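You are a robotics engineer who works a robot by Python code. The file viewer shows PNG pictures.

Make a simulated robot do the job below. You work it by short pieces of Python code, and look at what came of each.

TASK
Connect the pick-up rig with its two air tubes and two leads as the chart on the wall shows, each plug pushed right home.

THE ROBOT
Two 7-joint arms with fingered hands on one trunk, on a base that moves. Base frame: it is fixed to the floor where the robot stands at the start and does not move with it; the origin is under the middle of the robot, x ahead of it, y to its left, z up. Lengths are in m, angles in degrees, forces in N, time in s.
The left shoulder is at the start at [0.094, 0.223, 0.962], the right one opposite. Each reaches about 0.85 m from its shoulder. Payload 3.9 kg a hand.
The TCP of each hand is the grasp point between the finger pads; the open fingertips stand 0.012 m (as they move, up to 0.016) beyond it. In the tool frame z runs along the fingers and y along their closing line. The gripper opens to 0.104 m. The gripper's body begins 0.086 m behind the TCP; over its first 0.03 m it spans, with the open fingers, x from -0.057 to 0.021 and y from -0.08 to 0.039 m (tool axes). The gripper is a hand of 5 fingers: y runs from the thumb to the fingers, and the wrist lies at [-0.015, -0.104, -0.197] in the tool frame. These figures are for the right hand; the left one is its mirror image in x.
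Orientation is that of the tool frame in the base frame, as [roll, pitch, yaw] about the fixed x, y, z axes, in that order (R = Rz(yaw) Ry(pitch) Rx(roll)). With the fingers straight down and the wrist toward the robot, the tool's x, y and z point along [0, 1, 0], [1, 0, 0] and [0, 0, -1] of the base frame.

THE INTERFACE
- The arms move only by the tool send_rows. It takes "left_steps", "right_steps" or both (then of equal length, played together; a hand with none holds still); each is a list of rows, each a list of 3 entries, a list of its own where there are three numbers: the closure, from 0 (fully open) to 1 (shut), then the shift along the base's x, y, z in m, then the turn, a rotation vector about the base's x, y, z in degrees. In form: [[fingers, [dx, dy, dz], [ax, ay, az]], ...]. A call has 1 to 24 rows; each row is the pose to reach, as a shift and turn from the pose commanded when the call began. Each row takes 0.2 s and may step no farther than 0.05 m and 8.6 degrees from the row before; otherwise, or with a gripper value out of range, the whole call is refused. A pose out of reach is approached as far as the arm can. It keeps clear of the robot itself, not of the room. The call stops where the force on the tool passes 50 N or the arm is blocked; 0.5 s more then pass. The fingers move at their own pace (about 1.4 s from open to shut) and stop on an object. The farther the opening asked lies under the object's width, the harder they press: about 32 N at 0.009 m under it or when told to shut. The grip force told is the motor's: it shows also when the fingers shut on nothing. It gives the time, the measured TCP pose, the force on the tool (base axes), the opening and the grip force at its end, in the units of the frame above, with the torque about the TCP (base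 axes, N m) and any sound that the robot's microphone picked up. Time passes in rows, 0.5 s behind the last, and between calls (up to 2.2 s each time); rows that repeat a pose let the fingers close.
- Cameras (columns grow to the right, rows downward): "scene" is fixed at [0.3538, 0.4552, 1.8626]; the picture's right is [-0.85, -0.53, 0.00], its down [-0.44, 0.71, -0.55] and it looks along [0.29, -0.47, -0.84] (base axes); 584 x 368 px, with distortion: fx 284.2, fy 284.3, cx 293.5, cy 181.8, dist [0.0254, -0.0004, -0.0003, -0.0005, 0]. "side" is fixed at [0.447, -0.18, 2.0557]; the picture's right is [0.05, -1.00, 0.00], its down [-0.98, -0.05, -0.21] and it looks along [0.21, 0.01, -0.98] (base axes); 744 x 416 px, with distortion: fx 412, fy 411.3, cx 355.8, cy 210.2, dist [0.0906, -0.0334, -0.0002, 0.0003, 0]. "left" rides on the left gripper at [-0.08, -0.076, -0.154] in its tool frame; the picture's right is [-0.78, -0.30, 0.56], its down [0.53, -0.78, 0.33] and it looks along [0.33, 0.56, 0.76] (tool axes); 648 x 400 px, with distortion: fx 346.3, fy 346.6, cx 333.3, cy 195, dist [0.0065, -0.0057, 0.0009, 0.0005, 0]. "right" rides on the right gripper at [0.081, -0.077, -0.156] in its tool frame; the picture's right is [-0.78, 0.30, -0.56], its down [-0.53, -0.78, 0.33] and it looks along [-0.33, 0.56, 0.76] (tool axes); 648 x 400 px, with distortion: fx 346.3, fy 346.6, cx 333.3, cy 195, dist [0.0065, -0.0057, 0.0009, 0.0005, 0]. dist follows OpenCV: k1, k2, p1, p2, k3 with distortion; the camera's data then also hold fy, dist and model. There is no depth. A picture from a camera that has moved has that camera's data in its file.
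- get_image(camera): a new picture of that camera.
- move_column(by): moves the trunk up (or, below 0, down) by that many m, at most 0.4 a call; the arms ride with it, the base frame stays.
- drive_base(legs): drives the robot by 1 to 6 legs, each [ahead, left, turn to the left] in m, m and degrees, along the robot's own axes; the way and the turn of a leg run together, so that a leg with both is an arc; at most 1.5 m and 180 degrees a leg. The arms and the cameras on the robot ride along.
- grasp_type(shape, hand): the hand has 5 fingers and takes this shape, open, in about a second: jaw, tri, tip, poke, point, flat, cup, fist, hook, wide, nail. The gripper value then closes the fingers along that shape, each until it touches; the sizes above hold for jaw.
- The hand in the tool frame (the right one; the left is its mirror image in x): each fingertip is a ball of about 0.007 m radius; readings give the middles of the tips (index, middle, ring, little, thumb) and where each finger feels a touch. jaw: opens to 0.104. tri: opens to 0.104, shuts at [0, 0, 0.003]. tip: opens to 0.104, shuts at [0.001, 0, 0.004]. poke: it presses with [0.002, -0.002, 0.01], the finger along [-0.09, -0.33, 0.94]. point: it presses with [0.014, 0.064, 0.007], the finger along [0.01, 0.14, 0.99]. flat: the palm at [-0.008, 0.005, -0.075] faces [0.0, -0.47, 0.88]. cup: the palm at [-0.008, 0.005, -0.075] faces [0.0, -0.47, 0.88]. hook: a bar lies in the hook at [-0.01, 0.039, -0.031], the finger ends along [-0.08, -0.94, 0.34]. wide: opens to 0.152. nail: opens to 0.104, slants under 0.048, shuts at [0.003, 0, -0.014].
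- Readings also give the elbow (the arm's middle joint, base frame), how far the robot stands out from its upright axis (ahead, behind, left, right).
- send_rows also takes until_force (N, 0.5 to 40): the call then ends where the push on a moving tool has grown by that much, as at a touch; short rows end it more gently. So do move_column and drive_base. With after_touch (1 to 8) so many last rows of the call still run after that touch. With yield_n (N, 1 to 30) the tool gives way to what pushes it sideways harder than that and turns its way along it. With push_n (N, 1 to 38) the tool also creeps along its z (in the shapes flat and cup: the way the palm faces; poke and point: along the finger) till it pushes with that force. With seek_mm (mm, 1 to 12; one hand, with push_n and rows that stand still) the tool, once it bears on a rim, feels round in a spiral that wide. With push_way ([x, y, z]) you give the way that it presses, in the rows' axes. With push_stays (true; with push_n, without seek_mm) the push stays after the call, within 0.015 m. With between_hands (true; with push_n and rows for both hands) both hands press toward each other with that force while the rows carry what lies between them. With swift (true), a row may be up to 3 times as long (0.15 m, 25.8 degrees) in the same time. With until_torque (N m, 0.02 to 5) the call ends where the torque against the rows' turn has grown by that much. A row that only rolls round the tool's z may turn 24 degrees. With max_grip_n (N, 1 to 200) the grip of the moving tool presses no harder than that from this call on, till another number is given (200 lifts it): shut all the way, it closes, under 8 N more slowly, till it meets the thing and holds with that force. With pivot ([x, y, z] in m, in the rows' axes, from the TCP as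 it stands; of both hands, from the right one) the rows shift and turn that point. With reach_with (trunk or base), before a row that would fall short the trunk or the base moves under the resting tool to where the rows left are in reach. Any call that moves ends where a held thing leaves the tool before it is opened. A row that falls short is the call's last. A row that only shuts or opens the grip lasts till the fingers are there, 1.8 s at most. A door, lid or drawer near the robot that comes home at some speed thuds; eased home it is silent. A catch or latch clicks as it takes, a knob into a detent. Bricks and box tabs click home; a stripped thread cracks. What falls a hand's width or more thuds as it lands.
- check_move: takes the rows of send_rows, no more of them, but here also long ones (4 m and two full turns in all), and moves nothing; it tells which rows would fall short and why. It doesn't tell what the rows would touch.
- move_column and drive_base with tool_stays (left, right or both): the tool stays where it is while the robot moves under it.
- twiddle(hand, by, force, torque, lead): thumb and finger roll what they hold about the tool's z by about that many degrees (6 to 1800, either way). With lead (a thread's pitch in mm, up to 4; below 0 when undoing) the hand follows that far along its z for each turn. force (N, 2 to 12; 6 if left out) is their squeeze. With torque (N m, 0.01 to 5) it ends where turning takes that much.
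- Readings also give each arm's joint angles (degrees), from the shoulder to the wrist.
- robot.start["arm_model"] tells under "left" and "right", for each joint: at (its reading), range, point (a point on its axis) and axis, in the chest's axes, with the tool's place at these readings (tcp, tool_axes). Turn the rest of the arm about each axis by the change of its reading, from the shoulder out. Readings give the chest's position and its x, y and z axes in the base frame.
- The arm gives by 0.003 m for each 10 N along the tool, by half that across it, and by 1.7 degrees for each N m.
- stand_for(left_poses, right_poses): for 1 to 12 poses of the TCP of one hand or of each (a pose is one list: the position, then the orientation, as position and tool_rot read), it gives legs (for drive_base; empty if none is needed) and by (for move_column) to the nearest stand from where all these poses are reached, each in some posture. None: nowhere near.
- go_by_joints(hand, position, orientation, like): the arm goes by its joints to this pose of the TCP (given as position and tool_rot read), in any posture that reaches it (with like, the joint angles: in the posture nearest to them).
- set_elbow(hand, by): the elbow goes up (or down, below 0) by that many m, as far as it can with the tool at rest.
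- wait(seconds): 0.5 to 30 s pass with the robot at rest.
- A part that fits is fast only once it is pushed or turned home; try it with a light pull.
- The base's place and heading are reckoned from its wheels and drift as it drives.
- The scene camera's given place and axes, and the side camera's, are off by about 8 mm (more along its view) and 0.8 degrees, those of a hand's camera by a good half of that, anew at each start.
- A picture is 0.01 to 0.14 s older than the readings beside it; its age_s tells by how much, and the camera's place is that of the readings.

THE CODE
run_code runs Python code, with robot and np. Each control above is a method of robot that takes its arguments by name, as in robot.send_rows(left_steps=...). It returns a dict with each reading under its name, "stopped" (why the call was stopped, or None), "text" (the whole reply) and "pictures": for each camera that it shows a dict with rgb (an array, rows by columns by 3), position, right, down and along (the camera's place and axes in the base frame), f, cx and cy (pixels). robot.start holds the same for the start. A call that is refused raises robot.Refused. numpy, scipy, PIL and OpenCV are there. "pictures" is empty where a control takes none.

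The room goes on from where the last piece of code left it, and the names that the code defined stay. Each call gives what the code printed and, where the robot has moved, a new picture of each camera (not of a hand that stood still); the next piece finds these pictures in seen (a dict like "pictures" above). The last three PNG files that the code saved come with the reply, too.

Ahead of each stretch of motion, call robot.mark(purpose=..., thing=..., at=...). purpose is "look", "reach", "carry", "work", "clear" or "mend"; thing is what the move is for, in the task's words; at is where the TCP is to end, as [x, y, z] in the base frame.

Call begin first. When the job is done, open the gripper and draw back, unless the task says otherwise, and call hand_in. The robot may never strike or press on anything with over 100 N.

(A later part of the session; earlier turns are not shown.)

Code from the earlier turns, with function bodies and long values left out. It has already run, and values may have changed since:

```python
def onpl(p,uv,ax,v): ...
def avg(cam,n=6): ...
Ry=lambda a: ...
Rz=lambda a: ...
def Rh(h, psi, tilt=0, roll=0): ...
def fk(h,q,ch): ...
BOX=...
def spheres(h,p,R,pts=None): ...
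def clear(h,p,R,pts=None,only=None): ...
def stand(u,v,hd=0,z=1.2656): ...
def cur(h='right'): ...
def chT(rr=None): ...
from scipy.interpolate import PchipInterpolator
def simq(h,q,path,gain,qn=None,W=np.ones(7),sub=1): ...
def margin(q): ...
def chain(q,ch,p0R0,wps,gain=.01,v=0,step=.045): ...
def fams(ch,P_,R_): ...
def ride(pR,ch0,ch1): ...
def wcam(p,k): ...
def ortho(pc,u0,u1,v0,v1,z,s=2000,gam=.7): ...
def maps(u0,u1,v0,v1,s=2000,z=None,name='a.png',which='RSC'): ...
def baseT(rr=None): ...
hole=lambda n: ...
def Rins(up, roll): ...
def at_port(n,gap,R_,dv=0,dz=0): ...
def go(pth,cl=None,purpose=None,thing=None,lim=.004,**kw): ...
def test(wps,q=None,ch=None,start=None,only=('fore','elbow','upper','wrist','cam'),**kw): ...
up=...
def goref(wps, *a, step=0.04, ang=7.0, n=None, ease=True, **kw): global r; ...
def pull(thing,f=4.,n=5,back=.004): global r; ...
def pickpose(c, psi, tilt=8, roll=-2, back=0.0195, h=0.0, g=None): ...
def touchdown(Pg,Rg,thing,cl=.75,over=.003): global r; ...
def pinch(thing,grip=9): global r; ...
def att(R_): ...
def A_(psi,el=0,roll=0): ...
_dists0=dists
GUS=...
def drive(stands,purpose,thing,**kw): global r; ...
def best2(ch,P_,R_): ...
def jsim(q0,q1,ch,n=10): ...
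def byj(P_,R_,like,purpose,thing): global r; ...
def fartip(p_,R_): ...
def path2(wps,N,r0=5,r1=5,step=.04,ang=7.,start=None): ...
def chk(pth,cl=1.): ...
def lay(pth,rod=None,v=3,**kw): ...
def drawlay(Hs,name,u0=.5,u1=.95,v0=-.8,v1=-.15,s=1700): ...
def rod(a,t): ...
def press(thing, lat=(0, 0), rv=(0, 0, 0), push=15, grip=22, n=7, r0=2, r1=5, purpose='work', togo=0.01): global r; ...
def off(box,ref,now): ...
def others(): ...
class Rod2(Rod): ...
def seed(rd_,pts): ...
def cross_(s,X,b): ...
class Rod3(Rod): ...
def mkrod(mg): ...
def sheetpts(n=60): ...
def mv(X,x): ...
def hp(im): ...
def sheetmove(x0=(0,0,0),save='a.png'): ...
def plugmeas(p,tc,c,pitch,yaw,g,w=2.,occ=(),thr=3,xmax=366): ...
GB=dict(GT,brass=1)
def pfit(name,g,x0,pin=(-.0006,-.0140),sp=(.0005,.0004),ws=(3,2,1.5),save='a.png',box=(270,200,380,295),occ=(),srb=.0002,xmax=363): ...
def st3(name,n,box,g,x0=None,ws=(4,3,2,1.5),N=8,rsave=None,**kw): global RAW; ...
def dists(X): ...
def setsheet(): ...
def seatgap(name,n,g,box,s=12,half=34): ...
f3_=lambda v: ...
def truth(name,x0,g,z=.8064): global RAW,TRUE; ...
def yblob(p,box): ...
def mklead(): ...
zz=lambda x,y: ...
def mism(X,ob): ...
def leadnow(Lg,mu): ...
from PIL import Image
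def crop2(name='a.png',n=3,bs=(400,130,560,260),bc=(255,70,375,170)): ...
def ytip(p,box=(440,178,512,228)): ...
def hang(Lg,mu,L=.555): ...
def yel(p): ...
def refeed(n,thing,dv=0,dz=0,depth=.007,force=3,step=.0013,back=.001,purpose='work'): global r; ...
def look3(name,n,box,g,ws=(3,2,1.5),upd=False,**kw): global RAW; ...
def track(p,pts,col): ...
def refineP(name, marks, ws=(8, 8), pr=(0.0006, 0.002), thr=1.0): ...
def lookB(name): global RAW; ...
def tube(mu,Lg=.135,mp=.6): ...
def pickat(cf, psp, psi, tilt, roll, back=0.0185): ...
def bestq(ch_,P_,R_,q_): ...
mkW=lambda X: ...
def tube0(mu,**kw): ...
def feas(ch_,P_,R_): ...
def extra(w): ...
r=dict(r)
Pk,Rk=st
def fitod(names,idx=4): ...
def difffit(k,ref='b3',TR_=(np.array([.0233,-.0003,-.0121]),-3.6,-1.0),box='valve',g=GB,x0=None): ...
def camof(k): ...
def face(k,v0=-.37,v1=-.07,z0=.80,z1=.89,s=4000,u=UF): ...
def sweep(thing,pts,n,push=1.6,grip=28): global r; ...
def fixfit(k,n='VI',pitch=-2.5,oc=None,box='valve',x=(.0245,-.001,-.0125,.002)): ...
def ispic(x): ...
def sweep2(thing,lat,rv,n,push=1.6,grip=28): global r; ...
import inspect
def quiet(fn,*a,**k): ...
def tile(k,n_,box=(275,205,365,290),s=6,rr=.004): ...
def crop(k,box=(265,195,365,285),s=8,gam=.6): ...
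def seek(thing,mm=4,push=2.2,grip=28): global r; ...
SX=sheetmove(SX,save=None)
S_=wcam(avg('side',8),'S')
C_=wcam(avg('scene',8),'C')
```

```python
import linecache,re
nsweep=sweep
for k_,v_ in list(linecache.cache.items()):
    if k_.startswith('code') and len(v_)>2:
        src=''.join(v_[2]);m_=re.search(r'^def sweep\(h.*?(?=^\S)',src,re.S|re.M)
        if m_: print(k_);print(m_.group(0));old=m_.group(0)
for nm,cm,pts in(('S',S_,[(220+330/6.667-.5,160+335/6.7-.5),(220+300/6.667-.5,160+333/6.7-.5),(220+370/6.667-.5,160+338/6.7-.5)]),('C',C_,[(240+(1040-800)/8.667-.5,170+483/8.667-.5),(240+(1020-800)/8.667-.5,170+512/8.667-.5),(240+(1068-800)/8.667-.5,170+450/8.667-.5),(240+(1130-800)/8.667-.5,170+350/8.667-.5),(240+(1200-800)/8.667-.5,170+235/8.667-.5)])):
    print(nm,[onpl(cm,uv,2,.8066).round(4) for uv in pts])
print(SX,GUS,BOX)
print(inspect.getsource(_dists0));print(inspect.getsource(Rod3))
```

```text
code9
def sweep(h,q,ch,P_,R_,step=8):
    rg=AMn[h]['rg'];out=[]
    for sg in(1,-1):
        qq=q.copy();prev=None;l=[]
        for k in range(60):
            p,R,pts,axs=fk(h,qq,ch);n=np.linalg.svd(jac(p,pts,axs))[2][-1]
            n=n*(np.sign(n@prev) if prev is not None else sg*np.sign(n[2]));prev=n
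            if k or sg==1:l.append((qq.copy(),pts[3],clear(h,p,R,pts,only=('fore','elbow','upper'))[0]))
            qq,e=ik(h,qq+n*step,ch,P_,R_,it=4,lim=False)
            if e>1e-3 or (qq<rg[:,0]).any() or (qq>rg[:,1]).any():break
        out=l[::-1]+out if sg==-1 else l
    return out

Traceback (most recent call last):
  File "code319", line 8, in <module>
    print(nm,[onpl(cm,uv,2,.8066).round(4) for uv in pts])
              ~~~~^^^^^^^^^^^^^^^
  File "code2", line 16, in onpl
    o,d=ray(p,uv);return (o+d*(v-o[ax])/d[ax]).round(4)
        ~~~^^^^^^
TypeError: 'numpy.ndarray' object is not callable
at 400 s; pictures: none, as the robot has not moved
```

```python
import ast
DEFS={}
for k_ in sorted([k for k in linecache.cache if re.fullmatch(r'code\d+',k)],key=lambda s:int(s[4:])):
    src_=''.join(linecache.cache[k_][2])
    try:tr_=ast.parse(src_)
    except Exception:continue
    for nd in tr_.body:
        if isinstance(nd,ast.FunctionDef):DEFS.setdefault(nd.name,[]).append((k_,ast.get_source_segment(src_,nd)))
print([(n,v[-1][0]) for n,v in DEFS.items() if not callable(globals().get(n))])
exec(DEFS['ray'][-1][1]);exec([s for k,s in DEFS['sweep'] if k=='code9'][0]);print([k for k,s in DEFS['sweep']],[k for k,s in DEFS['crop']],[k for k,s in DEFS['tile']])
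for nm_,cm_,pp_ in(('S',S_,[(220+330/6.667-.5,160+335/6.7-.5),(220+300/6.667-.5,160+333/6.7-.5),(220+370/6.667-.5,160+338/6.7-.5)]),('C',C_,[(240+(1040-800)/8.667-.5,170+483/8.667-.5),(240+(1020-800)/8.667-.5,170+512/8.667-.5),(240+(1068-800)/8.667-.5,170+450/8.667-.5),(240+(1130-800)/8.667-.5,170+350/8.667-.5),(240+(1200-800)/8.667-.5,170+235/8.667-.5)])):
    print(nm_,[onpl(cm_,uv,2,.8066).round(4) for uv in pp_])
print(SX,GUS,BOX)
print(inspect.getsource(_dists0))
for k_ in linecache.cache:
    if re.fullmatch(r'code\d+',k_):
        src_=''.join(linecache.cache[k_][2]);m_=re.search(r'^class Rod3.*?(?=^\S)',src_,re.S|re.M)
        if m_:rod3src=m_.group(0)
print(rod3src)
```

```text
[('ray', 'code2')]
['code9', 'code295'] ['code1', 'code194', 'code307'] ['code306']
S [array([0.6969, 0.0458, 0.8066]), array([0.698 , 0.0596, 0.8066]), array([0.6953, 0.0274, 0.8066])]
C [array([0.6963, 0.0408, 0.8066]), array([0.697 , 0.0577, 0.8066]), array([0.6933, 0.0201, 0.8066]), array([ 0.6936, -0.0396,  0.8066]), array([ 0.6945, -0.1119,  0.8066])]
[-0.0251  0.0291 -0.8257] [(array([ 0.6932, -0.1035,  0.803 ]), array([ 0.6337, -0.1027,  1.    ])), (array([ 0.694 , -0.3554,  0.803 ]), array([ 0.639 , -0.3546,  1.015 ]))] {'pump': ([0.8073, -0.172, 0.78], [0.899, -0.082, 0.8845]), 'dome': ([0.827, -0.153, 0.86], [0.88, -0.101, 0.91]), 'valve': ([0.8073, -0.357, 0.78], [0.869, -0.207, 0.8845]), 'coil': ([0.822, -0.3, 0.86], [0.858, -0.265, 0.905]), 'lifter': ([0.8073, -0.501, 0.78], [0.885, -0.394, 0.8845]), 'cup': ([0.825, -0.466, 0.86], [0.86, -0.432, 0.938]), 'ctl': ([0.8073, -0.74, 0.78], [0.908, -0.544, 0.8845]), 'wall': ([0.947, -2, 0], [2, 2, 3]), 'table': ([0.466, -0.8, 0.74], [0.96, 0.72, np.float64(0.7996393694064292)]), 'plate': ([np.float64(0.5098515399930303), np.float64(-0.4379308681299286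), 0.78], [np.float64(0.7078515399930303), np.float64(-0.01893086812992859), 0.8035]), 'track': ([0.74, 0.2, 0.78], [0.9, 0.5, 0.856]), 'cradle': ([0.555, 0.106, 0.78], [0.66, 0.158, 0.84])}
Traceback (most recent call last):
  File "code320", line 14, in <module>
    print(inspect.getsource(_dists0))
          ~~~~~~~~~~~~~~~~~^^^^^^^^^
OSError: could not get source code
at 400 s; pictures: none, as the robot has not moved
```

```python
CL=[]
for k_ in sorted([k for k in linecache.cache if re.fullmatch(r'code\d+',k)],key=lambda s:int(s[4:])):
    src_=''.join(linecache.cache[k_][2])
    try:tr_=ast.parse(src_)
    except Exception:continue
    for nd in tr_.body:
        if isinstance(nd,ast.ClassDef) and nd.name.startswith('Rod'):CL.append((k_,nd.name,ast.get_source_segment(src_,nd)))
print([(a,b) for a,b,_ in CL])
print([c for a,b,c in CL if b=='Rod3'][-1])
print(DEFS['dists'][0][1]);print(DEFS['seed'][-1][1]);print(DEFS['mv'][-1][1])
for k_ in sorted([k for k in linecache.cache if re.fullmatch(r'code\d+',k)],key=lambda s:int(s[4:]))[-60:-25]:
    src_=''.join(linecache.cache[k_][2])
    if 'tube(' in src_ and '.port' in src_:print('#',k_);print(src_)
```

```text
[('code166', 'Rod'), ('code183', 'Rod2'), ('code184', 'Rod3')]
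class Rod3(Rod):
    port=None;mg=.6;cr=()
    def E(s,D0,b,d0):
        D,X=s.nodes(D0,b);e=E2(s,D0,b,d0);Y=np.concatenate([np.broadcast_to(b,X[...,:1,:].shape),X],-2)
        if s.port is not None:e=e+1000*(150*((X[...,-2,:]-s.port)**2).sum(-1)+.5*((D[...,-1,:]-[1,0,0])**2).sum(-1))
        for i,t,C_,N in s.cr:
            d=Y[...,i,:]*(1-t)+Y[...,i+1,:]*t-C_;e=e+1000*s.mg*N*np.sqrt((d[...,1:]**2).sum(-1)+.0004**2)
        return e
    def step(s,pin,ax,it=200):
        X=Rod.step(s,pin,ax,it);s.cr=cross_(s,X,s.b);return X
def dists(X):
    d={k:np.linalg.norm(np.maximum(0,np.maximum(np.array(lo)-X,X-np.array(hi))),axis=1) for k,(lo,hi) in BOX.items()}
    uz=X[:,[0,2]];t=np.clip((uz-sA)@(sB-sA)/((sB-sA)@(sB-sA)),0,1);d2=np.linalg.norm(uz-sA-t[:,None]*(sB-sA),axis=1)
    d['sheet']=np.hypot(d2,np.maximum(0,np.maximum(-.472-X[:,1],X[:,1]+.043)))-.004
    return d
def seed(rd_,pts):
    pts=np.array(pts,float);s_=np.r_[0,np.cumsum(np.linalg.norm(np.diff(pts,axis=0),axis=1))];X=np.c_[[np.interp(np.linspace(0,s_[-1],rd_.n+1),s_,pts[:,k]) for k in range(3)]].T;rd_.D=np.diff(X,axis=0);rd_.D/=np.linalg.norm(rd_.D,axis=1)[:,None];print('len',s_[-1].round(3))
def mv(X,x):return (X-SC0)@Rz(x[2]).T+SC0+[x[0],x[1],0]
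at 400 s; pictures: none, as the robot has not moved
```

```python
import copy,time
def bluerod(mu=.4,mg=.4):
    rd_=Rod3(Lg=.135,L=.31,n=14,mp=.6,nose=.014,rt=.003,mu=mu);rd_.port=hole('VI');rd_.mg=mg
    seed(rd_,[(.6955,.010,.8066),(.695,-.10,.807),(.70,-.16,.815),(.725,-.21,.83),(.76,-.232,.839),(.781,-.2324,.8395)]);
    pin0=np.array([.696,.026,.8066]);ax0=Rz(87)@[1,0,0]
    for i in range(3):rd_.step(pin0,ax0)
    return rd_
t0=time.time();RB=bluerod();print(time.time()-t0);print(RB.X.round(3),[(c_[2].round(3),round(c_[3],3)) for c_ in RB.cr],RB.M.round(4))
def simplug(wps,rd0=None,n=16,v=True):
    rd_=copy.deepcopy(rd0 or RB);W=np.array([(.696,.026,.8066,87,0)]+[tuple(w)+(0,)*(5-len(w)) for w in wps],float);s_=np.r_[0,np.cumsum(np.linalg.norm(np.diff(W,axis=0)*[1,1,1,.001,.001],axis=1))];F_=PchipInterpolator(s_,W);H=[];mx=0
    for t in np.linspace(0,s_[-1],n+1)[1:]:
        w=F_(t);X=rd_.step(w[:3],Rz(w[3])@Ry(-w[4])@[1,0,0]);H.append(np.vstack([rd_.b,X]));N=sum(c_[3] for c_ in rd_.cr);mx=max(mx,N)
        if v:print('  ',w.round(3),'N %.2f'%N,[c_[2].round(3) for c_ in rd_.cr],'umin %.3f vmin %.3f zmax %.3f'%(X[:,0].min(),X[:,1].min(),X[:,2].max()),'M',rd_.M.round(3))
    return rd_,H,mx
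rdA,HA,_=simplug([(.735,0,.83,80),(.76,-.06,.84,60),(.765,-.105,.84,30),(.762,-.127,.84,0)])
rdB,HB,_=simplug([(.74,.01,.85,75),(.77,-.05,.90,55),(.77,-.11,.89,20),(.762,-.127,.84,0)])
drawlay([HA,HB],'a.png',u0=.55,u1=.9,v0=-.4,v1=.1,s=2400)
```

```text
len 0.292
0.21079134941101074
[[ 0.695 -0.012  0.806]
 [ 0.695 -0.034  0.806]
 [ 0.696 -0.056  0.806]
 [ 0.696 -0.079  0.806]
 [ 0.694 -0.101  0.807]
 [ 0.69  -0.122  0.808]
 [ 0.686 -0.144  0.81 ]
 [ 0.685 -0.166  0.814]
 [ 0.688 -0.187  0.818]
 [ 0.697 -0.207  0.824]
 [ 0.712 -0.222  0.83 ]
 [ 0.732 -0.231  0.835]
 [ 0.753 -0.234  0.838]
 [ 0.775 -0.234  0.838]
 [ 0.801 -0.234  0.839]
 [ 0.815 -0.234  0.839]] [(array([ 0.694, -0.104,  0.807]), np.float64(0.645))] [ 0.002  -0.0001  0.0082]
   [ 0.708  0.021  0.814 85.866  0.   ] N 0.57 [array([ 0.694, -0.104,  0.808])] umin 0.682 vmin -0.234 zmax 0.839 M [ 0.007 -0.     0.002]
   [ 0.718  0.015  0.821 84.232  0.   ] N 0.47 [array([ 0.694, -0.104,  0.809])] umin 0.679 vmin -0.234 zmax 0.839 M [ 0.011 -0.001 -0.004]
   [ 0.728  0.008  0.826 82.212  0.   ] N 0.36 [array([ 0.694, -0.104,  0.81 ])] umin 0.676 vmin -0.235 zmax 0.839 M [ 0.014 -0.002 -0.011]
   [ 0.735 -0.     0.83  79.918  0.   ] N 0.24 [array([ 0.694, -0.104,  0.813])] umin 0.673 vmin -0.235 zmax 0.839 M [ 0.016 -0.003 -0.017]
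   [ 0.742 -0.01   0.833 77.185  0.   ] N 0.11 [array([ 0.693, -0.104,  0.817])] umin 0.668 vmin -0.235 zmax 0.839 M [ 0.016 -0.004 -0.024]
   [ 0.748 -0.021  0.836 73.839  0.   ] N 0.00 [array([ 0.694, -0.104,  0.822])] umin 0.663 vmin -0.235 zmax 0.839 M [ 0.016 -0.005 -0.031]
   [ 0.753 -0.034  0.838 69.931  0.   ] N 0.00 [array([ 0.702, -0.104,  0.827])] umin 0.659 vmin -0.235 zmax 0.839 M [ 0.014 -0.005 -0.033]
   [ 0.757 -0.047  0.839 65.513  0.   ] N 0.00 [array([ 0.711, -0.104,  0.832])] umin 0.655 vmin -0.237 zmax 0.839 M [ 0.013 -0.006 -0.034]
   [ 0.76  -0.059  0.84  60.634  0.   ] N 0.00 [array([ 0.721, -0.104,  0.835])] umin 0.652 vmin -0.238 zmax 0.839 M [ 0.012 -0.007 -0.035]
   [ 0.762 -0.07   0.84  54.966  0.   ] N 0.00 [array([ 0.731, -0.104,  0.838])] umin 0.649 vmin -0.239 zmax 0.839 M [ 0.011 -0.008 -0.035]
   [ 0.763 -0.082  0.84  48.086  0.   ] N 0.00 [array([ 0.741, -0.104,  0.839])] umin 0.646 vmin -0.240 zmax 0.839 M [ 0.01  -0.009 -0.033]
   [ 0.764 -0.093  0.84  40.257  0.   ] N 0.00 [array([ 0.752, -0.104,  0.84 ])] umin 0.643 vmin -0.241 zmax 0.839 M [ 0.008 -0.009 -0.03 ]
   [ 0.765 -0.103  0.84  31.753  0.   ] N 0.00 [] umin 0.641 vmin -0.242 zmax 0.839 M [ 0.006 -0.01  -0.026]
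   [ 0.765 -0.112  0.84  22.417  0.   ] N 0.00 [] umin 0.639 vmin -0.241 zmax 0.839 M [ 0.004 -0.01  -0.021]
   [ 0.764 -0.12   0.84  11.709  0.   ] N 0.00 [] umin 0.638 vmin -0.240 zmax 0.839 M [ 0.002 -0.01  -0.014]
   [ 0.762 -0.127  0.84   0.     0.   ] N 0.00 [] umin 0.636 vmin -0.238 zmax 0.839 M [ 0.    -0.01  -0.005]
   [ 0.71   0.024  0.819 84.048  0.   ] N 0.53 [array([ 0.694, -0.104,  0.808])] umin 0.684 vmin -0.234 zmax 0.839 M [ 0.01  -0.001  0.002]
   [ 0.722  0.02   0.83  80.904  0.   ] N 0.37 [array([ 0.695, -0.104,  0.808])] umin 0.684 vmin -0.234 zmax 0.839 M [ 0.018 -0.003 -0.004]
   [ 0.733  0.014  0.842 77.571  0.   ] N 0.24 [array([ 0.692, -0.104,  0.818])] umin 0.680 vmin -0.234 zmax 0.840 M [ 0.018 -0.004 -0.01 ]
   [ 0.742  0.008  0.853 74.067  0.   ] N 0.10 [array([ 0.689, -0.104,  0.831])] umin 0.676 vmin -0.234 zmax 0.851 M [ 0.016 -0.005 -0.017]
   [ 0.751 -0.001  0.866 70.598  0.   ] N 0.00 [array([ 0.688, -0.104,  0.846])] umin 0.672 vmin -0.234 zmax 0.864 M [ 0.014 -0.005 -0.022]
   [ 0.759 -0.013  0.879 67.034  0.   ] N 0.00 [array([ 0.693, -0.104,  0.863])] umin 0.670 vmin -0.234 zmax 0.878 M [ 0.01  -0.004 -0.024]
   [ 0.765 -0.026  0.891 63.116  0.   ] N 0.00 [array([ 0.7  , -0.104,  0.878])] umin 0.667 vmin -0.234 zmax 0.890 M [ 0.009 -0.004 -0.026]
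   [ 0.769 -0.041  0.898 58.584  0.   ] N 0.00 [array([ 0.709, -0.104,  0.89 ])] umin 0.664 vmin -0.234 zmax 0.897 M [ 0.007 -0.004 -0.027]
   [ 0.77  -0.054  0.9   53.05   0.   ] N 0.00 [array([ 0.717, -0.104,  0.895])] umin 0.659 vmin -0.235 zmax 0.899 M [ 0.005 -0.004 -0.026]
   [ 0.77  -0.071  0.899 44.98   0.   ] N 0.00 [array([ 0.729, -0.104,  0.897])] umin 0.653 vmin -0.235 zmax 0.898 M [ 0.004 -0.004 -0.024]
   [ 0.77  -0.088  0.896 35.331  0.   ] N 0.00 [array([ 0.746, -0.104,  0.896])] umin 0.648 vmin -0.236 zmax 0.896 M [ 0.003 -0.004 -0.021]
   [ 0.77  -0.103  0.893 25.811  0.   ] N 0.00 [] umin 0.645 vmin -0.236 zmax 0.892 M [ 0.002 -0.005 -0.018]
   [ 0.77  -0.112  0.888 18.027  0.   ] N 0.00 [] umin 0.643 vmin -0.236 zmax 0.888 M [ 0.002 -0.006 -0.015]
   [ 0.768 -0.119  0.877 11.357  0.   ] N 0.00 [] umin 0.641 vmin -0.237 zmax 0.877 M [ 0.001 -0.007 -0.012]
   [ 0.765 -0.124  0.86   5.323  0.   ] N 0.00 [] umin 0.639 vmin -0.238 zmax 0.859 M [ 0.001 -0.008 -0.01 ]
   [ 0.762 -0.127  0.84  -0.     0.   ] N 0.00 [] umin 0.636 vmin -0.238 zmax 0.839 M [-0.    -0.01  -0.005]
at 400 s; pictures: a.png
```

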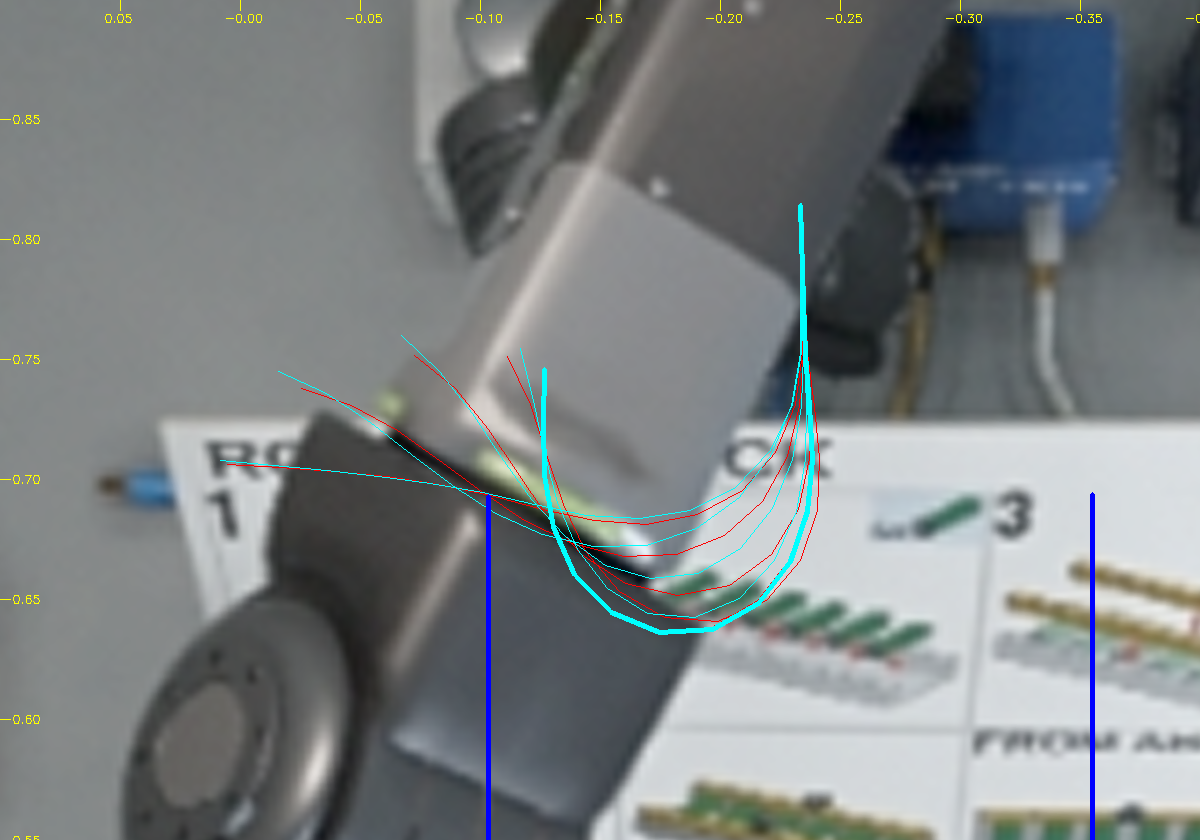

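```python
for wps in ([(.735,0.01,.83,68),(.76,-.05,.84,48),(.765,-.10,.84,22),(.762,-.127,.84,0)],[(.745,0.015,.83,60),(.765,-.05,.845,38),(.765,-.10,.845,15),(.762,-.127,.84,0)]):
    rd_,H_,mx=simplug(wps,n=10);print(mx)
q0=np.array(r['right_joint angles'],float);ch=chT();p0,R0_=cur()
for psi in(68,72,76,80):
    for tilt,roll in((3.5,-1.5),(3.5,4)):
        Pg,Rg=pickat((.697,.045),87,psi,tilt,roll)
        wps=[(p0+[-.006,0,.03],R0_),(np.array([.765,-.20,.90]),A_(0,3,6)),(np.array([.76,-.05,.90]),A_(20,0,6)),(np.array([.72,.03,.87]),A_(55,0,0)),(Pg+[0,0,.025],Rg),(Pg,Rg)]
        print(psi,tilt,roll,Pg.round(3),att(Rg),chain(q0,ch,(p0,R0_),wps),clear('right',Pg,Rg))
```

```text
[ 0.715  0.022  0.818 78.776  0.   ] N 0.59 [array([ 0.694, -0.104,  0.808])] umin 0.683 vmin -0.234 zmax 0.839 M [ 0.009 -0.002  0.005]
   [ 0.73   0.014  0.827 71.147  0.   ] N 0.54 [array([ 0.693, -0.104,  0.81 ])] umin 0.680 vmin -0.234 zmax 0.839 M [ 0.014 -0.005  0.003]
   [ 0.741  0.003  0.833 64.394  0.   ] N 0.50 [array([ 0.692, -0.104,  0.815])] umin 0.676 vmin -0.234 zmax 0.839 M [ 0.014 -0.007  0.001]
   [ 0.75  -0.015  0.837 58.64   0.   ] N 0.38 [array([ 0.691, -0.104,  0.822])] umin 0.667 vmin -0.235 zmax 0.839 M [ 0.012 -0.007 -0.006]
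   [ 0.757 -0.036  0.839 52.751  0.   ] N 0.12 [array([ 0.69 , -0.104,  0.827])] umin 0.657 vmin -0.235 zmax 0.839 M [ 0.011 -0.009 -0.018]
   [ 0.761 -0.056  0.84  45.501  0.   ] N 0.00 [array([ 0.698, -0.104,  0.832])] umin 0.651 vmin -0.235 zmax 0.839 M [ 0.009 -0.009 -0.024]
   [ 0.763 -0.075  0.84  36.443  0.   ] N 0.00 [array([ 0.716, -0.104,  0.837])] umin 0.646 vmin -0.237 zmax 0.839 M [ 0.007 -0.009 -0.021]
   [ 0.765 -0.094  0.84  25.955  0.   ] N 0.00 [array([ 0.743, -0.104,  0.84 ])] umin 0.643 vmin -0.238 zmax 0.839 M [ 0.005 -0.01  -0.018]
   [ 0.764 -0.111  0.84  14.024  0.   ] N 0.00 [] umin 0.640 vmin -0.239 zmax 0.839 M [ 0.003 -0.01  -0.013]
   [ 0.762 -0.127  0.84   0.     0.   ] N 0.00 [] umin 0.636 vmin -0.238 zmax 0.839 M [ 0.    -0.01  -0.005]
0.5927783891821692
   [ 0.718  0.024  0.816 76.34   0.   ] N 0.52 [array([ 0.694, -0.104,  0.808])] umin 0.685 vmin -0.234 zmax 0.839 M [ 0.009 -0.002  0.006]
   [ 0.735  0.02   0.825 66.694  0.   ] N 0.42 [array([ 0.694, -0.104,  0.809])] umin 0.684 vmin -0.234 zmax 0.839 M [ 0.013 -0.006  0.006]
   [ 0.747  0.013  0.831 58.359  0.   ] N 0.43 [array([ 0.693, -0.104,  0.812])] umin 0.683 vmin -0.234 zmax 0.839 M [ 0.013 -0.008  0.006]
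   [ 0.756 -0.002  0.837 51.623  0.   ] N 0.45 [array([ 0.69 , -0.104,  0.821])] umin 0.675 vmin -0.234 zmax 0.839 M [ 0.011 -0.008  0.004]
   [ 0.762 -0.025  0.843 45.51   0.   ] N 0.34 [array([ 0.689, -0.104,  0.829])] umin 0.664 vmin -0.234 zmax 0.841 M [ 0.009 -0.009 -0.003]
   [ 0.765 -0.048  0.845 38.692  0.   ] N 0.11 [array([ 0.688, -0.104,  0.834])] umin 0.655 vmin -0.234 zmax 0.844 M [ 0.008 -0.01  -0.013]
   [ 0.765 -0.068  0.845 30.258  0.   ] N 0.00 [array([ 0.695, -0.104,  0.838])] umin 0.649 vmin -0.235 zmax 0.844 M [ 0.006 -0.009 -0.015]
   [ 0.765 -0.089  0.845 20.725  0.   ] N 0.00 [array([ 0.72 , -0.104,  0.843])] umin 0.644 vmin -0.236 zmax 0.844 M [ 0.004 -0.01  -0.012]
   [ 0.765 -0.108  0.844 10.728  0.   ] N 0.00 [] umin 0.641 vmin -0.237 zmax 0.843 M [ 0.002 -0.01  -0.009]
   [ 0.762 -0.127  0.84  -0.     0.   ] N 0.00 [] umin 0.636 vmin -0.238 zmax 0.839 M [-0.    -0.01  -0.005]
0.5224122447552437
68 3.5 -1.5 [0.696 0.024 0.793] [68, 3, -2] (array([  41.3266,   60.0225, -103.1083,  123.7922, -153.5219,  101.8653,   -4.9007]), (-0.029, 'fore', 'sheet'), 8, np.float64(0.0)) (0.008, 'hand', 'sheet')
68 3.5 4 [0.695 0.024 0.793] [68, 3, 4] (array([  41.0037,   64.0532, -101.6764,  125.3495, -153.2863,   95.0051,   -6.9557]), (-0.032, 'fore', 'sheet'), 8, np.float64(0.0)) (0.0, 'wrist', 'sheet')
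72 3.5 -1.5 [0.696 0.024 0.793] [72, 3, -2] (array([  41.39  ,   60.6219, -104.4734,  124.5751, -156.6408,  101.0996,   -7.4947]), (-0.035, 'fore', 'sheet'), 7, np.float64(0.0)) (0.002, 'hand', 'sheet')
72 3.5 4 [0.695 0.024 0.793] [72, 3, 4] (array([  41.0702,   64.6662, -102.8387,  125.9859, -156.0728,   94.1199,   -9.7021]), (-0.034, 'fore', 'sheet'), 8, np.float64(0.0)) (-0.006, 'wrist', 'sheet')
76 3.5 -1.5 [0.697 0.024 0.793] [76, 3, -2] (array([  41.2236,   61.3189, -105.5614,  125.3005, -159.8636,  100.2236,  -10.2316]), (-0.04, 'fore', 'sheet'), 4, np.float64(0.0)) (-0.003, 'hand', 'sheet')
76 3.5 4 [0.695 0.024 0.793] [76, 3, 4] (array([  40.9089,   65.3593, -103.7221,  126.5698, -158.9149,   93.1251,  -12.5673]), (-0.037, 'fore', 'sheet'), 5, np.float64(0.0)) (-0.012, 'wrist', 'sheet')
80 3.5 -1.5 [0.697 0.024 0.793] [80, 3, -2] (array([  41.2545,   62.0591, -106.8684,  125.9639, -163.0389,   99.1424,  -12.8878]), (-0.04, 'fore', 'sheet'), 1, np.float64(0.0)) (-0.009, 'wrist', 'sheet')
80 3.5 4 [0.695 0.024 0.793] [80, 3, 4] (array([  40.9513,   66.0893, -104.8222,  127.0977, -161.706 ,   91.9377,  -15.3605]), (-0.041, 'fore', 'sheet'), 2, np.float64(0.0)) (-0.018, 'wrist', 'sheet')
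at 400 s; pictures: none, as the robot has not moved
```

```python
print(baseT(),ch[0].round(3))
Pg,Rg=pickat((.697,.045),87,70,0,-1.5);print(clear('right',Pg,Rg))
for f_ in fams(ch,Pg,Rg):
    print('fam')
    for qq,el,cl_ in f_:
        p1,R1,pts_,_=fk('right',qq,ch);print('  ',qq.round(0),el.round(2),cl_,round(margin(qq).min()))
b0=baseT()
for dv in(.06,.12,.18):
  for dh in (0,):
    ch2=stand(b0[0],b0[1]+dv,b0[2]+dh,ch[0][2]);print('dv',dv,dh)
    Rp_=A_(0,2,6);Pp_=np.array([.76,-.1272,.826])
    for nm_,(P1,R1) in(('pick',(Pg,Rg)),('PA',(Pp_,Rp_))):
        print('  ',nm_,best2(ch2,P1,R1))
```

```text
(np.float64(0.29745326540702915), np.float64(-0.042935935584157967), np.float64(70.05635101559056)) [ 0.291 -0.072  1.273]
(0.01, 'hand', 'table')
fam
   [  77.   45. -147.  123. -137.   86.   13.] [0.8  0.03 1.2 ] 0.013 0
   [  73.   49. -141.  123. -139.   89.    9.] [0.81 0.   1.19] 0.005 6
   [  68.   52. -135.  123. -141.   92.    5.] [ 0.81 -0.02  1.18] -0.001 12
   [  63.   55. -128.  123. -143.   95.    2.] [ 0.82 -0.04  1.17] -0.007 19
   [  57.   57. -121.  123. -146.   97.   -1.] [ 0.82 -0.06  1.16] -0.011 18
   [  52.   58. -114.  123. -148.   99.   -4.] [ 0.81 -0.07  1.15] -0.014 16
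   [  46.   59. -107.  123. -150.  101.   -7.] [ 0.81 -0.09  1.14] -0.017 14
   [  40.   60. -100.  123. -152.  102.  -10.] [ 0.81 -0.1   1.13] -0.021 12
   [  34.   61.  -93.  123. -154.  104.  -13.] [ 0.81 -0.11  1.12] -0.024 10
   [  28.   61.  -86.  123. -156.  105.  -16.] [ 0.8  -0.13  1.12] -0.026 8
   [  22.   60.  -79.  123. -158.  106.  -19.] [ 0.8  -0.14  1.11] -0.028 6
   [  17.   59.  -72.  123. -161.  107.  -22.] [ 0.79 -0.15  1.1 ] -0.03 3
   [  11.   58.  -65.  123. -163.  109.  -26.] [ 0.78 -0.16  1.09] -0.031 1
dv 0.06 0
   pick [([64, 58, -140, 129, -151, 92, 10], (0.008, 'fore', 'sheet'), 7, [0.82, 0.01, 1.18])]
   PA [([-5, 99, -69, 124, -123, 57, 26], (0.031, 'wrist', 'sheet'), 20, [0.82, -0.15, 1.3])]
dv 0.12 0
   pick []
   PA [([45, 104, -123, 123, -130, 55, 20], (0.031, 'wrist', 'sheet'), 21, [0.8, -0.15, 1.31])]
dv 0.18 0
   pick []
   PA [([35, 106, -124, 120, -138, 44, 23], (0.031, 'wrist', 'sheet'), 23, [0.79, -0.09, 1.33])]
at 400 s; pictures: none, as the robot has not moved
```

```python
def famtab(ch_,P1,R1,q1s=(40,55,70)):
    out=[]
    for f_ in fams(ch_,P1,R1):
        for t in q1s:
            qq,el,_=min(f_,key=lambda x:abs(x[0][0]-t));p1,RR,pts_,_=fk('right',qq,ch_);out.append((qq.round(0).astype(int).tolist(),clear('right',p1,RR,pts_,only=('fore','elbow','upper','wrist','cam'))))
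    return out
for (u_,v_,psi) in((.70,.02,35),(.70,.02,45),(.70,.02,55),(.73,.02,55),(.73,.02,65),(.75,.015,55),(.75,.015,62),(.765,.01,58)):
    Pg,Rg=pickpose(np.array([u_,v_,0])+Rz(psi)@[.0185,0,0],psi,2,-1.5,.0185);print(u_,v_,psi,famtab(ch,Pg,Rg))
Pg,Rg=pickat((.697,.045),87,80,0,-1.5);print(clear('right',Pg+[0,0,.01],Rg))
for hd in(0,20,40,55):
  for v_ in(-.1,0,.1,.2,.3,.4):
    for u_ in(.2,.29):
      ch2=stand(u_,v_,hd,1.273);a_=best2(ch2,Pg,Rg);b_=best2(ch2,Pp_,Rp_)
      a_=[x for x in a_ if x[1][0]>.003];b_=[x for x in b_ if x[1][0]>.015]
      if a_ and b_:print(hd,u_,v_,a_,b_)
```

```text
0.7 0.02 35 [([43, 59, -95, 116, -128, 101, 14], (0.014, 'fore', 'sheet')), ([54, 58, -109, 116, -124, 96, 18], (0.021, 'fore', 'sheet')), ([70, 52, -130, 116, -117, 86, 24], (0.034, 'fore', 'sheet'))]
0.7 0.02 45 [([37, 59, -91, 119, -137, 104, 6], (0.001, 'fore', 'sheet')), ([55, 57, -112, 119, -130, 97, 13], (0.01, 'fore', 'sheet')), ([71, 51, -133, 119, -124, 87, 21], (0.024, 'fore', 'sheet'))]
0.7 0.02 55 [([38, 60, -95, 121, -144, 103, 1], (-0.009, 'fore', 'sheet')), ([56, 57, -116, 121, -138, 97, 8], (-0.001, 'fore', 'sheet')), ([71, 51, -136, 121, -131, 88, 17], (0.013, 'fore', 'sheet'))]
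0.73 0.02 55 [([40, 64, -96, 119, -144, 99, -3], (0.002, 'fore', 'sheet')), ([52, 62, -110, 119, -140, 96, 1], (0.006, 'fore', 'sheet')), ([69, 57, -131, 119, -134, 88, 9], (0.014, 'fore', 'sheet'))]
0.73 0.02 65 [([41, 65, -100, 121, -151, 98, -9], (-0.008, 'fore', 'sheet')), ([53, 63, -114, 121, -147, 95, -4], (-0.006, 'fore', 'sheet')), ([70, 57, -135, 121, -142, 88, 5], (0.0, 'fore', 'sheet'))]
0.75 0.015 55 [([41, 66, -97, 118, -144, 96, -6], (0.009, 'fore', 'sheet')), ([53, 65, -111, 118, -141, 93, -1], (0.011, 'fore', 'sheet')), ([70, 60, -133, 118, -135, 86, 6], (0.016, 'fore', 'sheet'))]
0.75 0.015 62 [([42, 67, -100, 120, -149, 95, -9], (0.002, 'fore', 'sheet')), ([54, 66, -114, 120, -146, 92, -5], (0.004, 'fore', 'sheet')), ([71, 60, -136, 120, -141, 86, 3], (0.008, 'fore', 'sheet'))]
0.765 0.01 58 [([42, 69, -99, 118, -146, 93, -9], (0.013, 'fore', 'sheet')), ([55, 68, -113, 118, -143, 90, -5], (0.014, 'fore', 'sheet')), ([72, 63, -135, 118, -139, 84, 3], (0.017, 'fore', 'sheet'))]
(-0.001, 'hand', 'sheet')
at 400 s; pictures: none, as the robot has not moved
```

```python
def hclear(P1,R1):
    X,rr,nm_=spheres('right',P1,R1);d=dists(X)['sheet']-rr;i=d.argmin();return round(float(d[i]),3),nm_[i],i
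for psi in(60,70,78,87):
    for tilt in(2,-3,-8):
        Pg,Rg=pickat((.697,.045),87,psi,tilt,-1.5);print(psi,tilt,hclear(Pg,Rg),famtab(ch,Pg,Rg,(40,68)))
Pg,Rg=pickat((.697,.045),87,70,0,-1.5);t0=time.time()
for hd in(0,25,50,70,85):
  for v_ in(-.15,-.08,0,.1,.2,.3,.4):
    for u_ in(.22,.29):
      ch2=stand(u_,v_,hd,1.273);a_=[x for x in best2(ch2,Pg,Rg) if x[1][0]>.008]
      if a_:print(hd,u_,v_,a_,[x for x in best2(ch2,Pp_,Rp_) if x[1][0]>.01])
print(time.time()-t0)
```

```text
60 2 (0.022, 'hand', np.int64(14)) [([39, 59, -97, 122, -147, 104, -3], (-0.012, 'fore', 'sheet')), ([67, 52, -131, 122, -136, 92, 12], (0.006, 'fore', 'sheet'))]
60 -3 (0.034, 'hand', np.int64(14)) [([41, 59, -96, 120, -141, 104, -6], (-0.004, 'fore', 'sheet')), ([68, 52, -131, 120, -130, 91, 7], (0.017, 'fore', 'sheet'))]
60 -8 (0.047, 'hand', np.int64(14)) [([42, 58, -96, 118, -136, 104, -11], (0.007, 'fore', 'sheet')), ([70, 51, -130, 118, -125, 90, 1], (0.028, 'fore', 'sheet'))]
70 2 (0.009, 'hand', np.int64(14)) [([39, 60, -101, 124, -154, 102, -9], (-0.025, 'fore', 'sheet')), ([67, 52, -135, 124, -144, 93, 7], (-0.006, 'fore', 'sheet'))]
70 -3 (0.021, 'hand', np.int64(14)) [([41, 60, -100, 122, -148, 103, -12], (-0.013, 'fore', 'sheet')), ([69, 52, -134, 122, -138, 91, 3], (0.006, 'fore', 'sheet'))]
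70 -8 (0.034, 'hand', np.int64(14)) [([37, 59, -93, 120, -145, 105, -19], (-0.007, 'fore', 'sheet')), ([66, 53, -127, 120, -134, 94, -5], (0.012, 'fore', 'sheet'))]
78 2 (-0.002, 'wrist', np.int64(17)) [([40, 62, -104, 125, -160, 100, -14], (-0.032, 'fore', 'sheet')), ([68, 52, -138, 125, -150, 92, 3], (-0.016, 'fore', 'sheet'))]
78 -3 (0.01, 'wrist', np.int64(17)) [([42, 61, -103, 124, -154, 101, -17], (-0.024, 'fore', 'sheet')), ([69, 52, -137, 124, -144, 91, -1], (-0.004, 'fore', 'sheet'))]
78 -8 (0.023, 'hand', np.int64(14)) [([38, 60, -96, 122, -151, 104, -24], (-0.014, 'fore', 'sheet')), ([66, 53, -130, 122, -140, 94, -9], (0.003, 'fore', 'sheet'))]
87 2 (-0.016, 'wrist', np.int64(17)) [([53, 61, -122, 127, -164, 96, -13], (-0.039, 'fore', 'sheet')), ([68, 53, -142, 127, -158, 92, -1], (-0.028, 'fore', 'sheet'))]
87 -3 (-0.004, 'wrist', np.int64(17)) [([43, 62, -107, 126, -161, 99, -23], (-0.031, 'fore', 'sheet')), ([70, 52, -141, 126, -151, 91, -5], (-0.015, 'fore', 'sheet'))]
87 -8 (0.009, 'wrist', np.int64(17)) [([39, 61, -99, 124, -157, 102, -29], (-0.026, 'fore', 'sheet')), ([67, 53, -134, 124, -147, 94, -13], (-0.007, 'fore', 'sheet'))]
0 0.22 -0.08 [([76, -21, -137, 56, -121, 63, -57], (0.012, 'fore', 'sheet'), 2, [0.52, -0.17, 1.18])] []
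0 0.22 0.2 [([82, 24, -137, 93, -150, 58, -50], (0.014, 'fore', 'sheet'), 10, [0.53, -0.14, 1.22])] []
0 0.22 0.3 [([81, 39, -136, 94, -158, 51, -57], (0.015, 'wrist', 'sheet'), 6, [0.49, -0.12, 1.22])] []
0 0.22 0.4 [([51, 59, -89, 90, -160, 46, -92], (0.015, 'wrist', 'sheet'), 4, [0.38, -0.09, 1.15])] []
85 0.29 -0.08 [([70, 60, -143, 126, -140, 85, 17], (0.015, 'wrist', 'sheet'), 4, [0.8, 0.05, 1.2])] [([50, 101, -121, 124, -118, 59, 28], (0.031, 'wrist', 'sheet'), 20, [0.83, -0.16, 1.3])]
85 0.29 0 [([52, 69, -136, 131, -155, 90, 19], (0.015, 'wrist', 'sheet'), 9, [0.82, 0.06, 1.18])] [([-44, 104, -57, 124, -138, 31, 56], (0.031, 'wrist', 'sheet'), 20, [0.84, 0.02, 1.31])]
12.468929052352905
at 400 s; pictures: none, as the robot has not moved
```

```python
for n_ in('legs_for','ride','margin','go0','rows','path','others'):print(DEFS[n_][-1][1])
Pg,Rg=pickat((.697,.045),87,68,-2,-1.5);Pk,Rk=pickat((.732,.040),72,68,-2,-1.5)
up=(p0+[-.008,0,.075],A_(0,4,6))
qup=chain(q0,ch,(p0,R0_),[up])[0];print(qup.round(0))
for hd in(70,80,88,95):
  for v_ in(-.07,-.04,0,.04):
    for z_ in(1.273,1.22):
      ch2=stand(b0[0],v_,hd,z_);st_=ride(up,ch,ch2)
      wps=[(np.array([.75,-.03,.90]),A_(25,0,4)),(np.array([.715,.03,.865]),A_(58,-2,0)),(Pg+[0,0,.025],Rg),(Pg,Rg),(Pk,Rk)]
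      qq,w_,m_,ms=chain(qup,ch2,st_,wps)
      fam=max([(min(t[2],.03),round(margin(t[0]).min()),t[0].round(0).astype(int).tolist()) for f_ in fams(ch2,Pg,Rg) for t in f_ if margin(t[0]).min()>4] or [0])
      print(hd,v_,z_,st_[0].round(2),qq.round(0),w_,m_,ms,'best',fam)
```

```text
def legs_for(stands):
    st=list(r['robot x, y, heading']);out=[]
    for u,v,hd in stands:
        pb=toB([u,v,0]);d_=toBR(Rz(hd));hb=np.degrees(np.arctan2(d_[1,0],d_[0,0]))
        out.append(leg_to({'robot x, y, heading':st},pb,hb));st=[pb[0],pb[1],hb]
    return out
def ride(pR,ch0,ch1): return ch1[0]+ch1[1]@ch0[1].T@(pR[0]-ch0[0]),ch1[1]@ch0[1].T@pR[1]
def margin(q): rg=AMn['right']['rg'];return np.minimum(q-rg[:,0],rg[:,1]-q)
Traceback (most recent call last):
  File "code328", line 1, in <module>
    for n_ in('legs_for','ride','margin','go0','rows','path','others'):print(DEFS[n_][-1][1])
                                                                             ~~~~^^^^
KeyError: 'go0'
at 400 s; pictures: none, as the robot has not moved
```

```python
for n_ in('rows','path','others'):print(DEFS[n_][-1][1])
Pg,Rg=pickat((.697,.045),87,68,-2,-1.5);Pk,Rk=pickat((.732,.040),72,68,-2,-1.5)
up=(p0+[-.008,0,.075],A_(0,4,6))
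qup=chain(q0,ch,(p0,R0_),[up])[0];print(qup.round(0))
for hd in(70,80,88,95):
  for v_ in(-.07,-.04,0,.04):
    for z_ in(1.273,1.22):
      ch2=stand(b0[0],v_,hd,z_);st_=ride(up,ch,ch2)
      wps=[(np.array([.75,-.03,.90]),A_(25,0,4)),(np.array([.715,.03,.865]),A_(58,-2,0)),(Pg+[0,0,.025],Rg),(Pg,Rg),(Pk,Rk)]
      qq,w_,m_,ms=chain(qup,ch2,st_,wps)
      fam=max([(min(t[2],.03),round(margin(t[0]).min()),t[0].round(0).astype(int).tolist()) for f_ in fams(ch2,Pg,Rg) for t in f_ if margin(t[0]).min()>4] or [0])
      print(hd,v_,z_,st_[0].round(2),qq.round(0),w_,m_,ms,'best',fam)
```

```text
[  44.  117. -109.  133. -123.   65.   10.]
70 -0.07 1.273 [ 0.78 -0.25  0.9 ] [  45.   62. -100.  118. -146.   98.  -15.] (-0.022, 'fore', 'sheet') 7 0.0 best (0.008, 9, [74, 47, -138, 119, -132, 87, 6])
70 -0.07 1.22 [ 0.78 -0.25  0.85] [  45.   66.  -93.  127. -143.  105.  -18.] (-0.02, 'fore', 'sheet') 0 0.0 best (0.005, 9, [82, 51, -138, 128, -129, 93, 4])
70 -0.04 1.273 [ 0.78 -0.22  0.9 ] [  42.   65. -100.  121. -149.   98.  -14.] (-0.021, 'fore', 'sheet') 8 0.0 best (0.013, 6, [73, 50, -141, 123, -136, 88, 8])
70 -0.04 1.22 [ 0.78 -0.22  0.85] [  40.   70.  -92.  130. -147.  104.  -17.] (-0.019, 'fore', 'sheet') 1 0.0 best (0.009, 6, [81, 55, -141, 132, -134, 93, 6])
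70 0 1.273 [ 0.78 -0.18  0.9 ] [  37.   69. -101.  125. -154.   96.  -11.] (-0.018, 'fore', 'sheet') 8 0.0 best (0.013, 9, [66, 56, -138, 126, -144, 91, 8])
70 0 1.22 [ 0.78 -0.18  0.85] [  35.   75.  -92.  134. -151.  102.  -15.] (-0.017, 'fore', 'sheet') 1 0.0 best (0.009, 8, [74, 62, -138, 136, -142, 97, 5])
70 0.04 1.273 [ 0.78 -0.14  0.9 ] [  33.   73. -103.  127. -159.   93.   -9.] (-0.011, 'fore', 'sheet') 4 0.0 best (0.018, 6, [63, 60, -141, 129, -151, 91, 11])
70 0.04 1.22 [ 0.78 -0.14  0.85] [  21.   80.  -85.  137. -158.   99.  -14.] (-0.017, 'fore', 'sheet') 0 0.014 best (0.012, 4, [71, 67, -143, 139, -150, 97, 7])
80 -0.07 1.273 [ 0.8  -0.17  0.9 ] [  38.   70. -100.  123. -146.   95.   -6.] (-0.008, 'fore', 'sheet') 9 0.0 best (0.023, 6, [72, 56, -141, 124, -135, 86, 13])
80 -0.07 1.22 [ 0.8  -0.17  0.85] [  36.   76.  -91.  132. -144.  101.   -9.] (-0.009, 'fore', 'sheet') 4 0.0 best (0.017, 5, [80, 62, -142, 133, -133, 92, 10])
80 -0.04 1.273 [ 0.8  -0.14  0.9 ] [  36.   73. -102.  125. -150.   93.   -3.] (-0.002, 'fore', 'sheet') 7 0.0 best (0.022, 10, [64, 61, -137, 127, -141, 89, 13])
80 -0.04 1.22 [ 0.8  -0.14  0.85] [  32.   79.  -92.  135. -147.   99.   -7.] (-0.006, 'fore', 'sheet') 1 0.0 best (0.017, 8, [72, 67, -138, 136, -139, 95, 10])
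80 0 1.273 [ 0.8 -0.1  0.9] [  32.   75. -105.  128. -155.   91.    1.] (0.005, 'fore', 'sheet') 3 0.0 best (0.027, 7, [61, 63, -140, 130, -148, 90, 17])
80 0 1.22 [ 0.8  -0.1   0.85] [  15.   83.  -83.  138. -154.   97.   -4.] (-0.0, 'fore', 'sheet') 0 0.017 best (0.021, 5, [69, 70, -142, 139, -147, 95, 13])
80 0.04 1.273 [ 0.8  -0.06  0.9 ] [  29.   78. -110.  130. -161.   89.    5.] (0.011, 'fore', 'sheet') 1 0.0 best (0.027, 8, [51, 67, -136, 131, -156, 91, 18])
80 0.04 1.22 [ 0.8  -0.06  0.85] [   3.   86.  -79.  140. -160.   94.   -0.] (0.005, 'fore', 'sheet') 0 0.033 best 0
88 -0.07 1.273 [ 0.81 -0.1   0.9 ] [  34.   76. -103.  126. -147.   90.    3.] (0.008, 'fore', 'sheet') 6 0.0 best (0.027, 10, [63, 65, -137, 127, -140, 87, 17])
88 -0.07 1.22 [ 0.81 -0.1   0.85] [  31.   83.  -94.  135. -145.   95.   -1.] (0.004, 'fore', 'sheet') 0 0.0 best (0.022, 8, [71, 72, -138, 136, -138, 93, 13])
88 -0.04 1.273 [ 0.81 -0.07  0.9 ] [  32.   77. -106.  128. -151.   89.    6.] (0.013, 'fore', 'sheet') 4 0.0 best (0.029, 8, [60, 66, -139, 129, -144, 87, 20])
88 -0.04 1.22 [ 0.81 -0.07  0.85] [  14.   85.  -82.  137. -150.   94.    2.] (0.006, 'fore', 'sheet') 0 0.015 best (0.025, 5, [68, 74, -141, 139, -144, 93, 16])
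88 0 1.273 [ 0.81 -0.03  0.9 ] [  30.   78. -112.  129. -156.   87.   12.] (0.016, 'wrist', 'sheet') 0 0.0 best (0.03, 12, [50, 69, -135, 131, -152, 89, 23])
88 0 1.22 [ 0.81 -0.03  0.85] [   1.   87.  -78.  139. -156.   92.    7.] (0.014, 'fore', 'sheet') 0 0.033 best 0
88 0.04 1.273 [0.81 0.01 0.9 ] [  16.   80. -105.  130. -163.   86.   15.] (0.016, 'wrist', 'sheet') 0 0.005 best (0.03, 6, [45, 69, -138, 132, -158, 89, 28])
88 0.04 1.22 [0.81 0.01 0.85] [ -12.   88.  -75.  140. -164.   89.   12.] (0.016, 'wrist', 'sheet') 0 0.044 best 0
95 -0.07 1.273 [ 0.81 -0.03  0.9 ] [  32.   79. -108.  127. -148.   85.   11.] (0.016, 'wrist', 'sheet') 3 0.0 best (0.03, 15, [53, 71, -131, 129, -144, 86, 21])
95 -0.07 1.22 [ 0.81 -0.03  0.85] [   9.   88.  -80.  137. -147.   90.    7.] (0.014, 'fore', 'sheet') 0 0.016 best (0.028, 5, [68, 78, -141, 139, -142, 91, 18])
95 -0.04 1.273 [ 0.81 -0.    0.9 ] [  31.   80. -112.  129. -152.   84.   16.] (0.016, 'wrist', 'sheet') 1 0.0 best (0.03, 14, [50, 71, -133, 130, -148, 86, 25])
95 -0.04 1.22 [ 0.81 -0.    0.85] [  -1.   88.  -76.  139. -152.   89.   11.] (0.016, 'wrist', 'sheet') 0 0.027 best 0
95 0 1.273 [0.81 0.04 0.9 ] [  26.   80. -116.  130. -159.   83.   21.] (0.016, 'wrist', 'sheet') 0 0.002 best (0.03, 10, [44, 71, -136, 132, -154, 86, 31])
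95 0 1.22 [0.81 0.04 0.85] [ -30.   88.  -57.  140. -160.   87.   17.] (0.016, 'wrist', 'sheet') 0 0.04 best 0
95 0.04 1.273 [0.81 0.08 0.9 ] [  36.   76. -136.  130. -164.   82.   32.] (0.016, 'wrist', 'sheet') 0 0.005 best 0
95 0.04 1.22 [0.81 0.08 0.85] [  50.   85. -147.  140. -164.   86.   27.] (0.021, 'wrist', 'sheet') 0 0.047 best 0
at 400 s; pictures: none, as the robot has not moved
```

```python
S_=wcam(avg('side',6),'S');C_=wcam(avg('scene',6),'C');print(S_['position'],C_['position'])
Image.fromarray(ortho(S_,.1,.6,-.55,.25,.8,1500,gam=.5)).save('a.png')
Image.fromarray((255*(C_['rgb']/255.)**.5).astype(np.uint8)).crop((280,150,480,368)).resize((1000,1090),Image.BICUBIC).save('b.png')
print([ (k,v[-1][0]) for k,v in DEFS.items() if any(s in k for s in('col','base','room','stand'))])
```

```text
[ 0.4296 -0.2127  2.0566] [0.3836 0.4262 1.8652]
[('stand', 'code9'), ('setstand', 'code22'), ('baseT', 'code50'), ('newstand', 'code134')]
at 400 s; pictures: a.png, b.png
```

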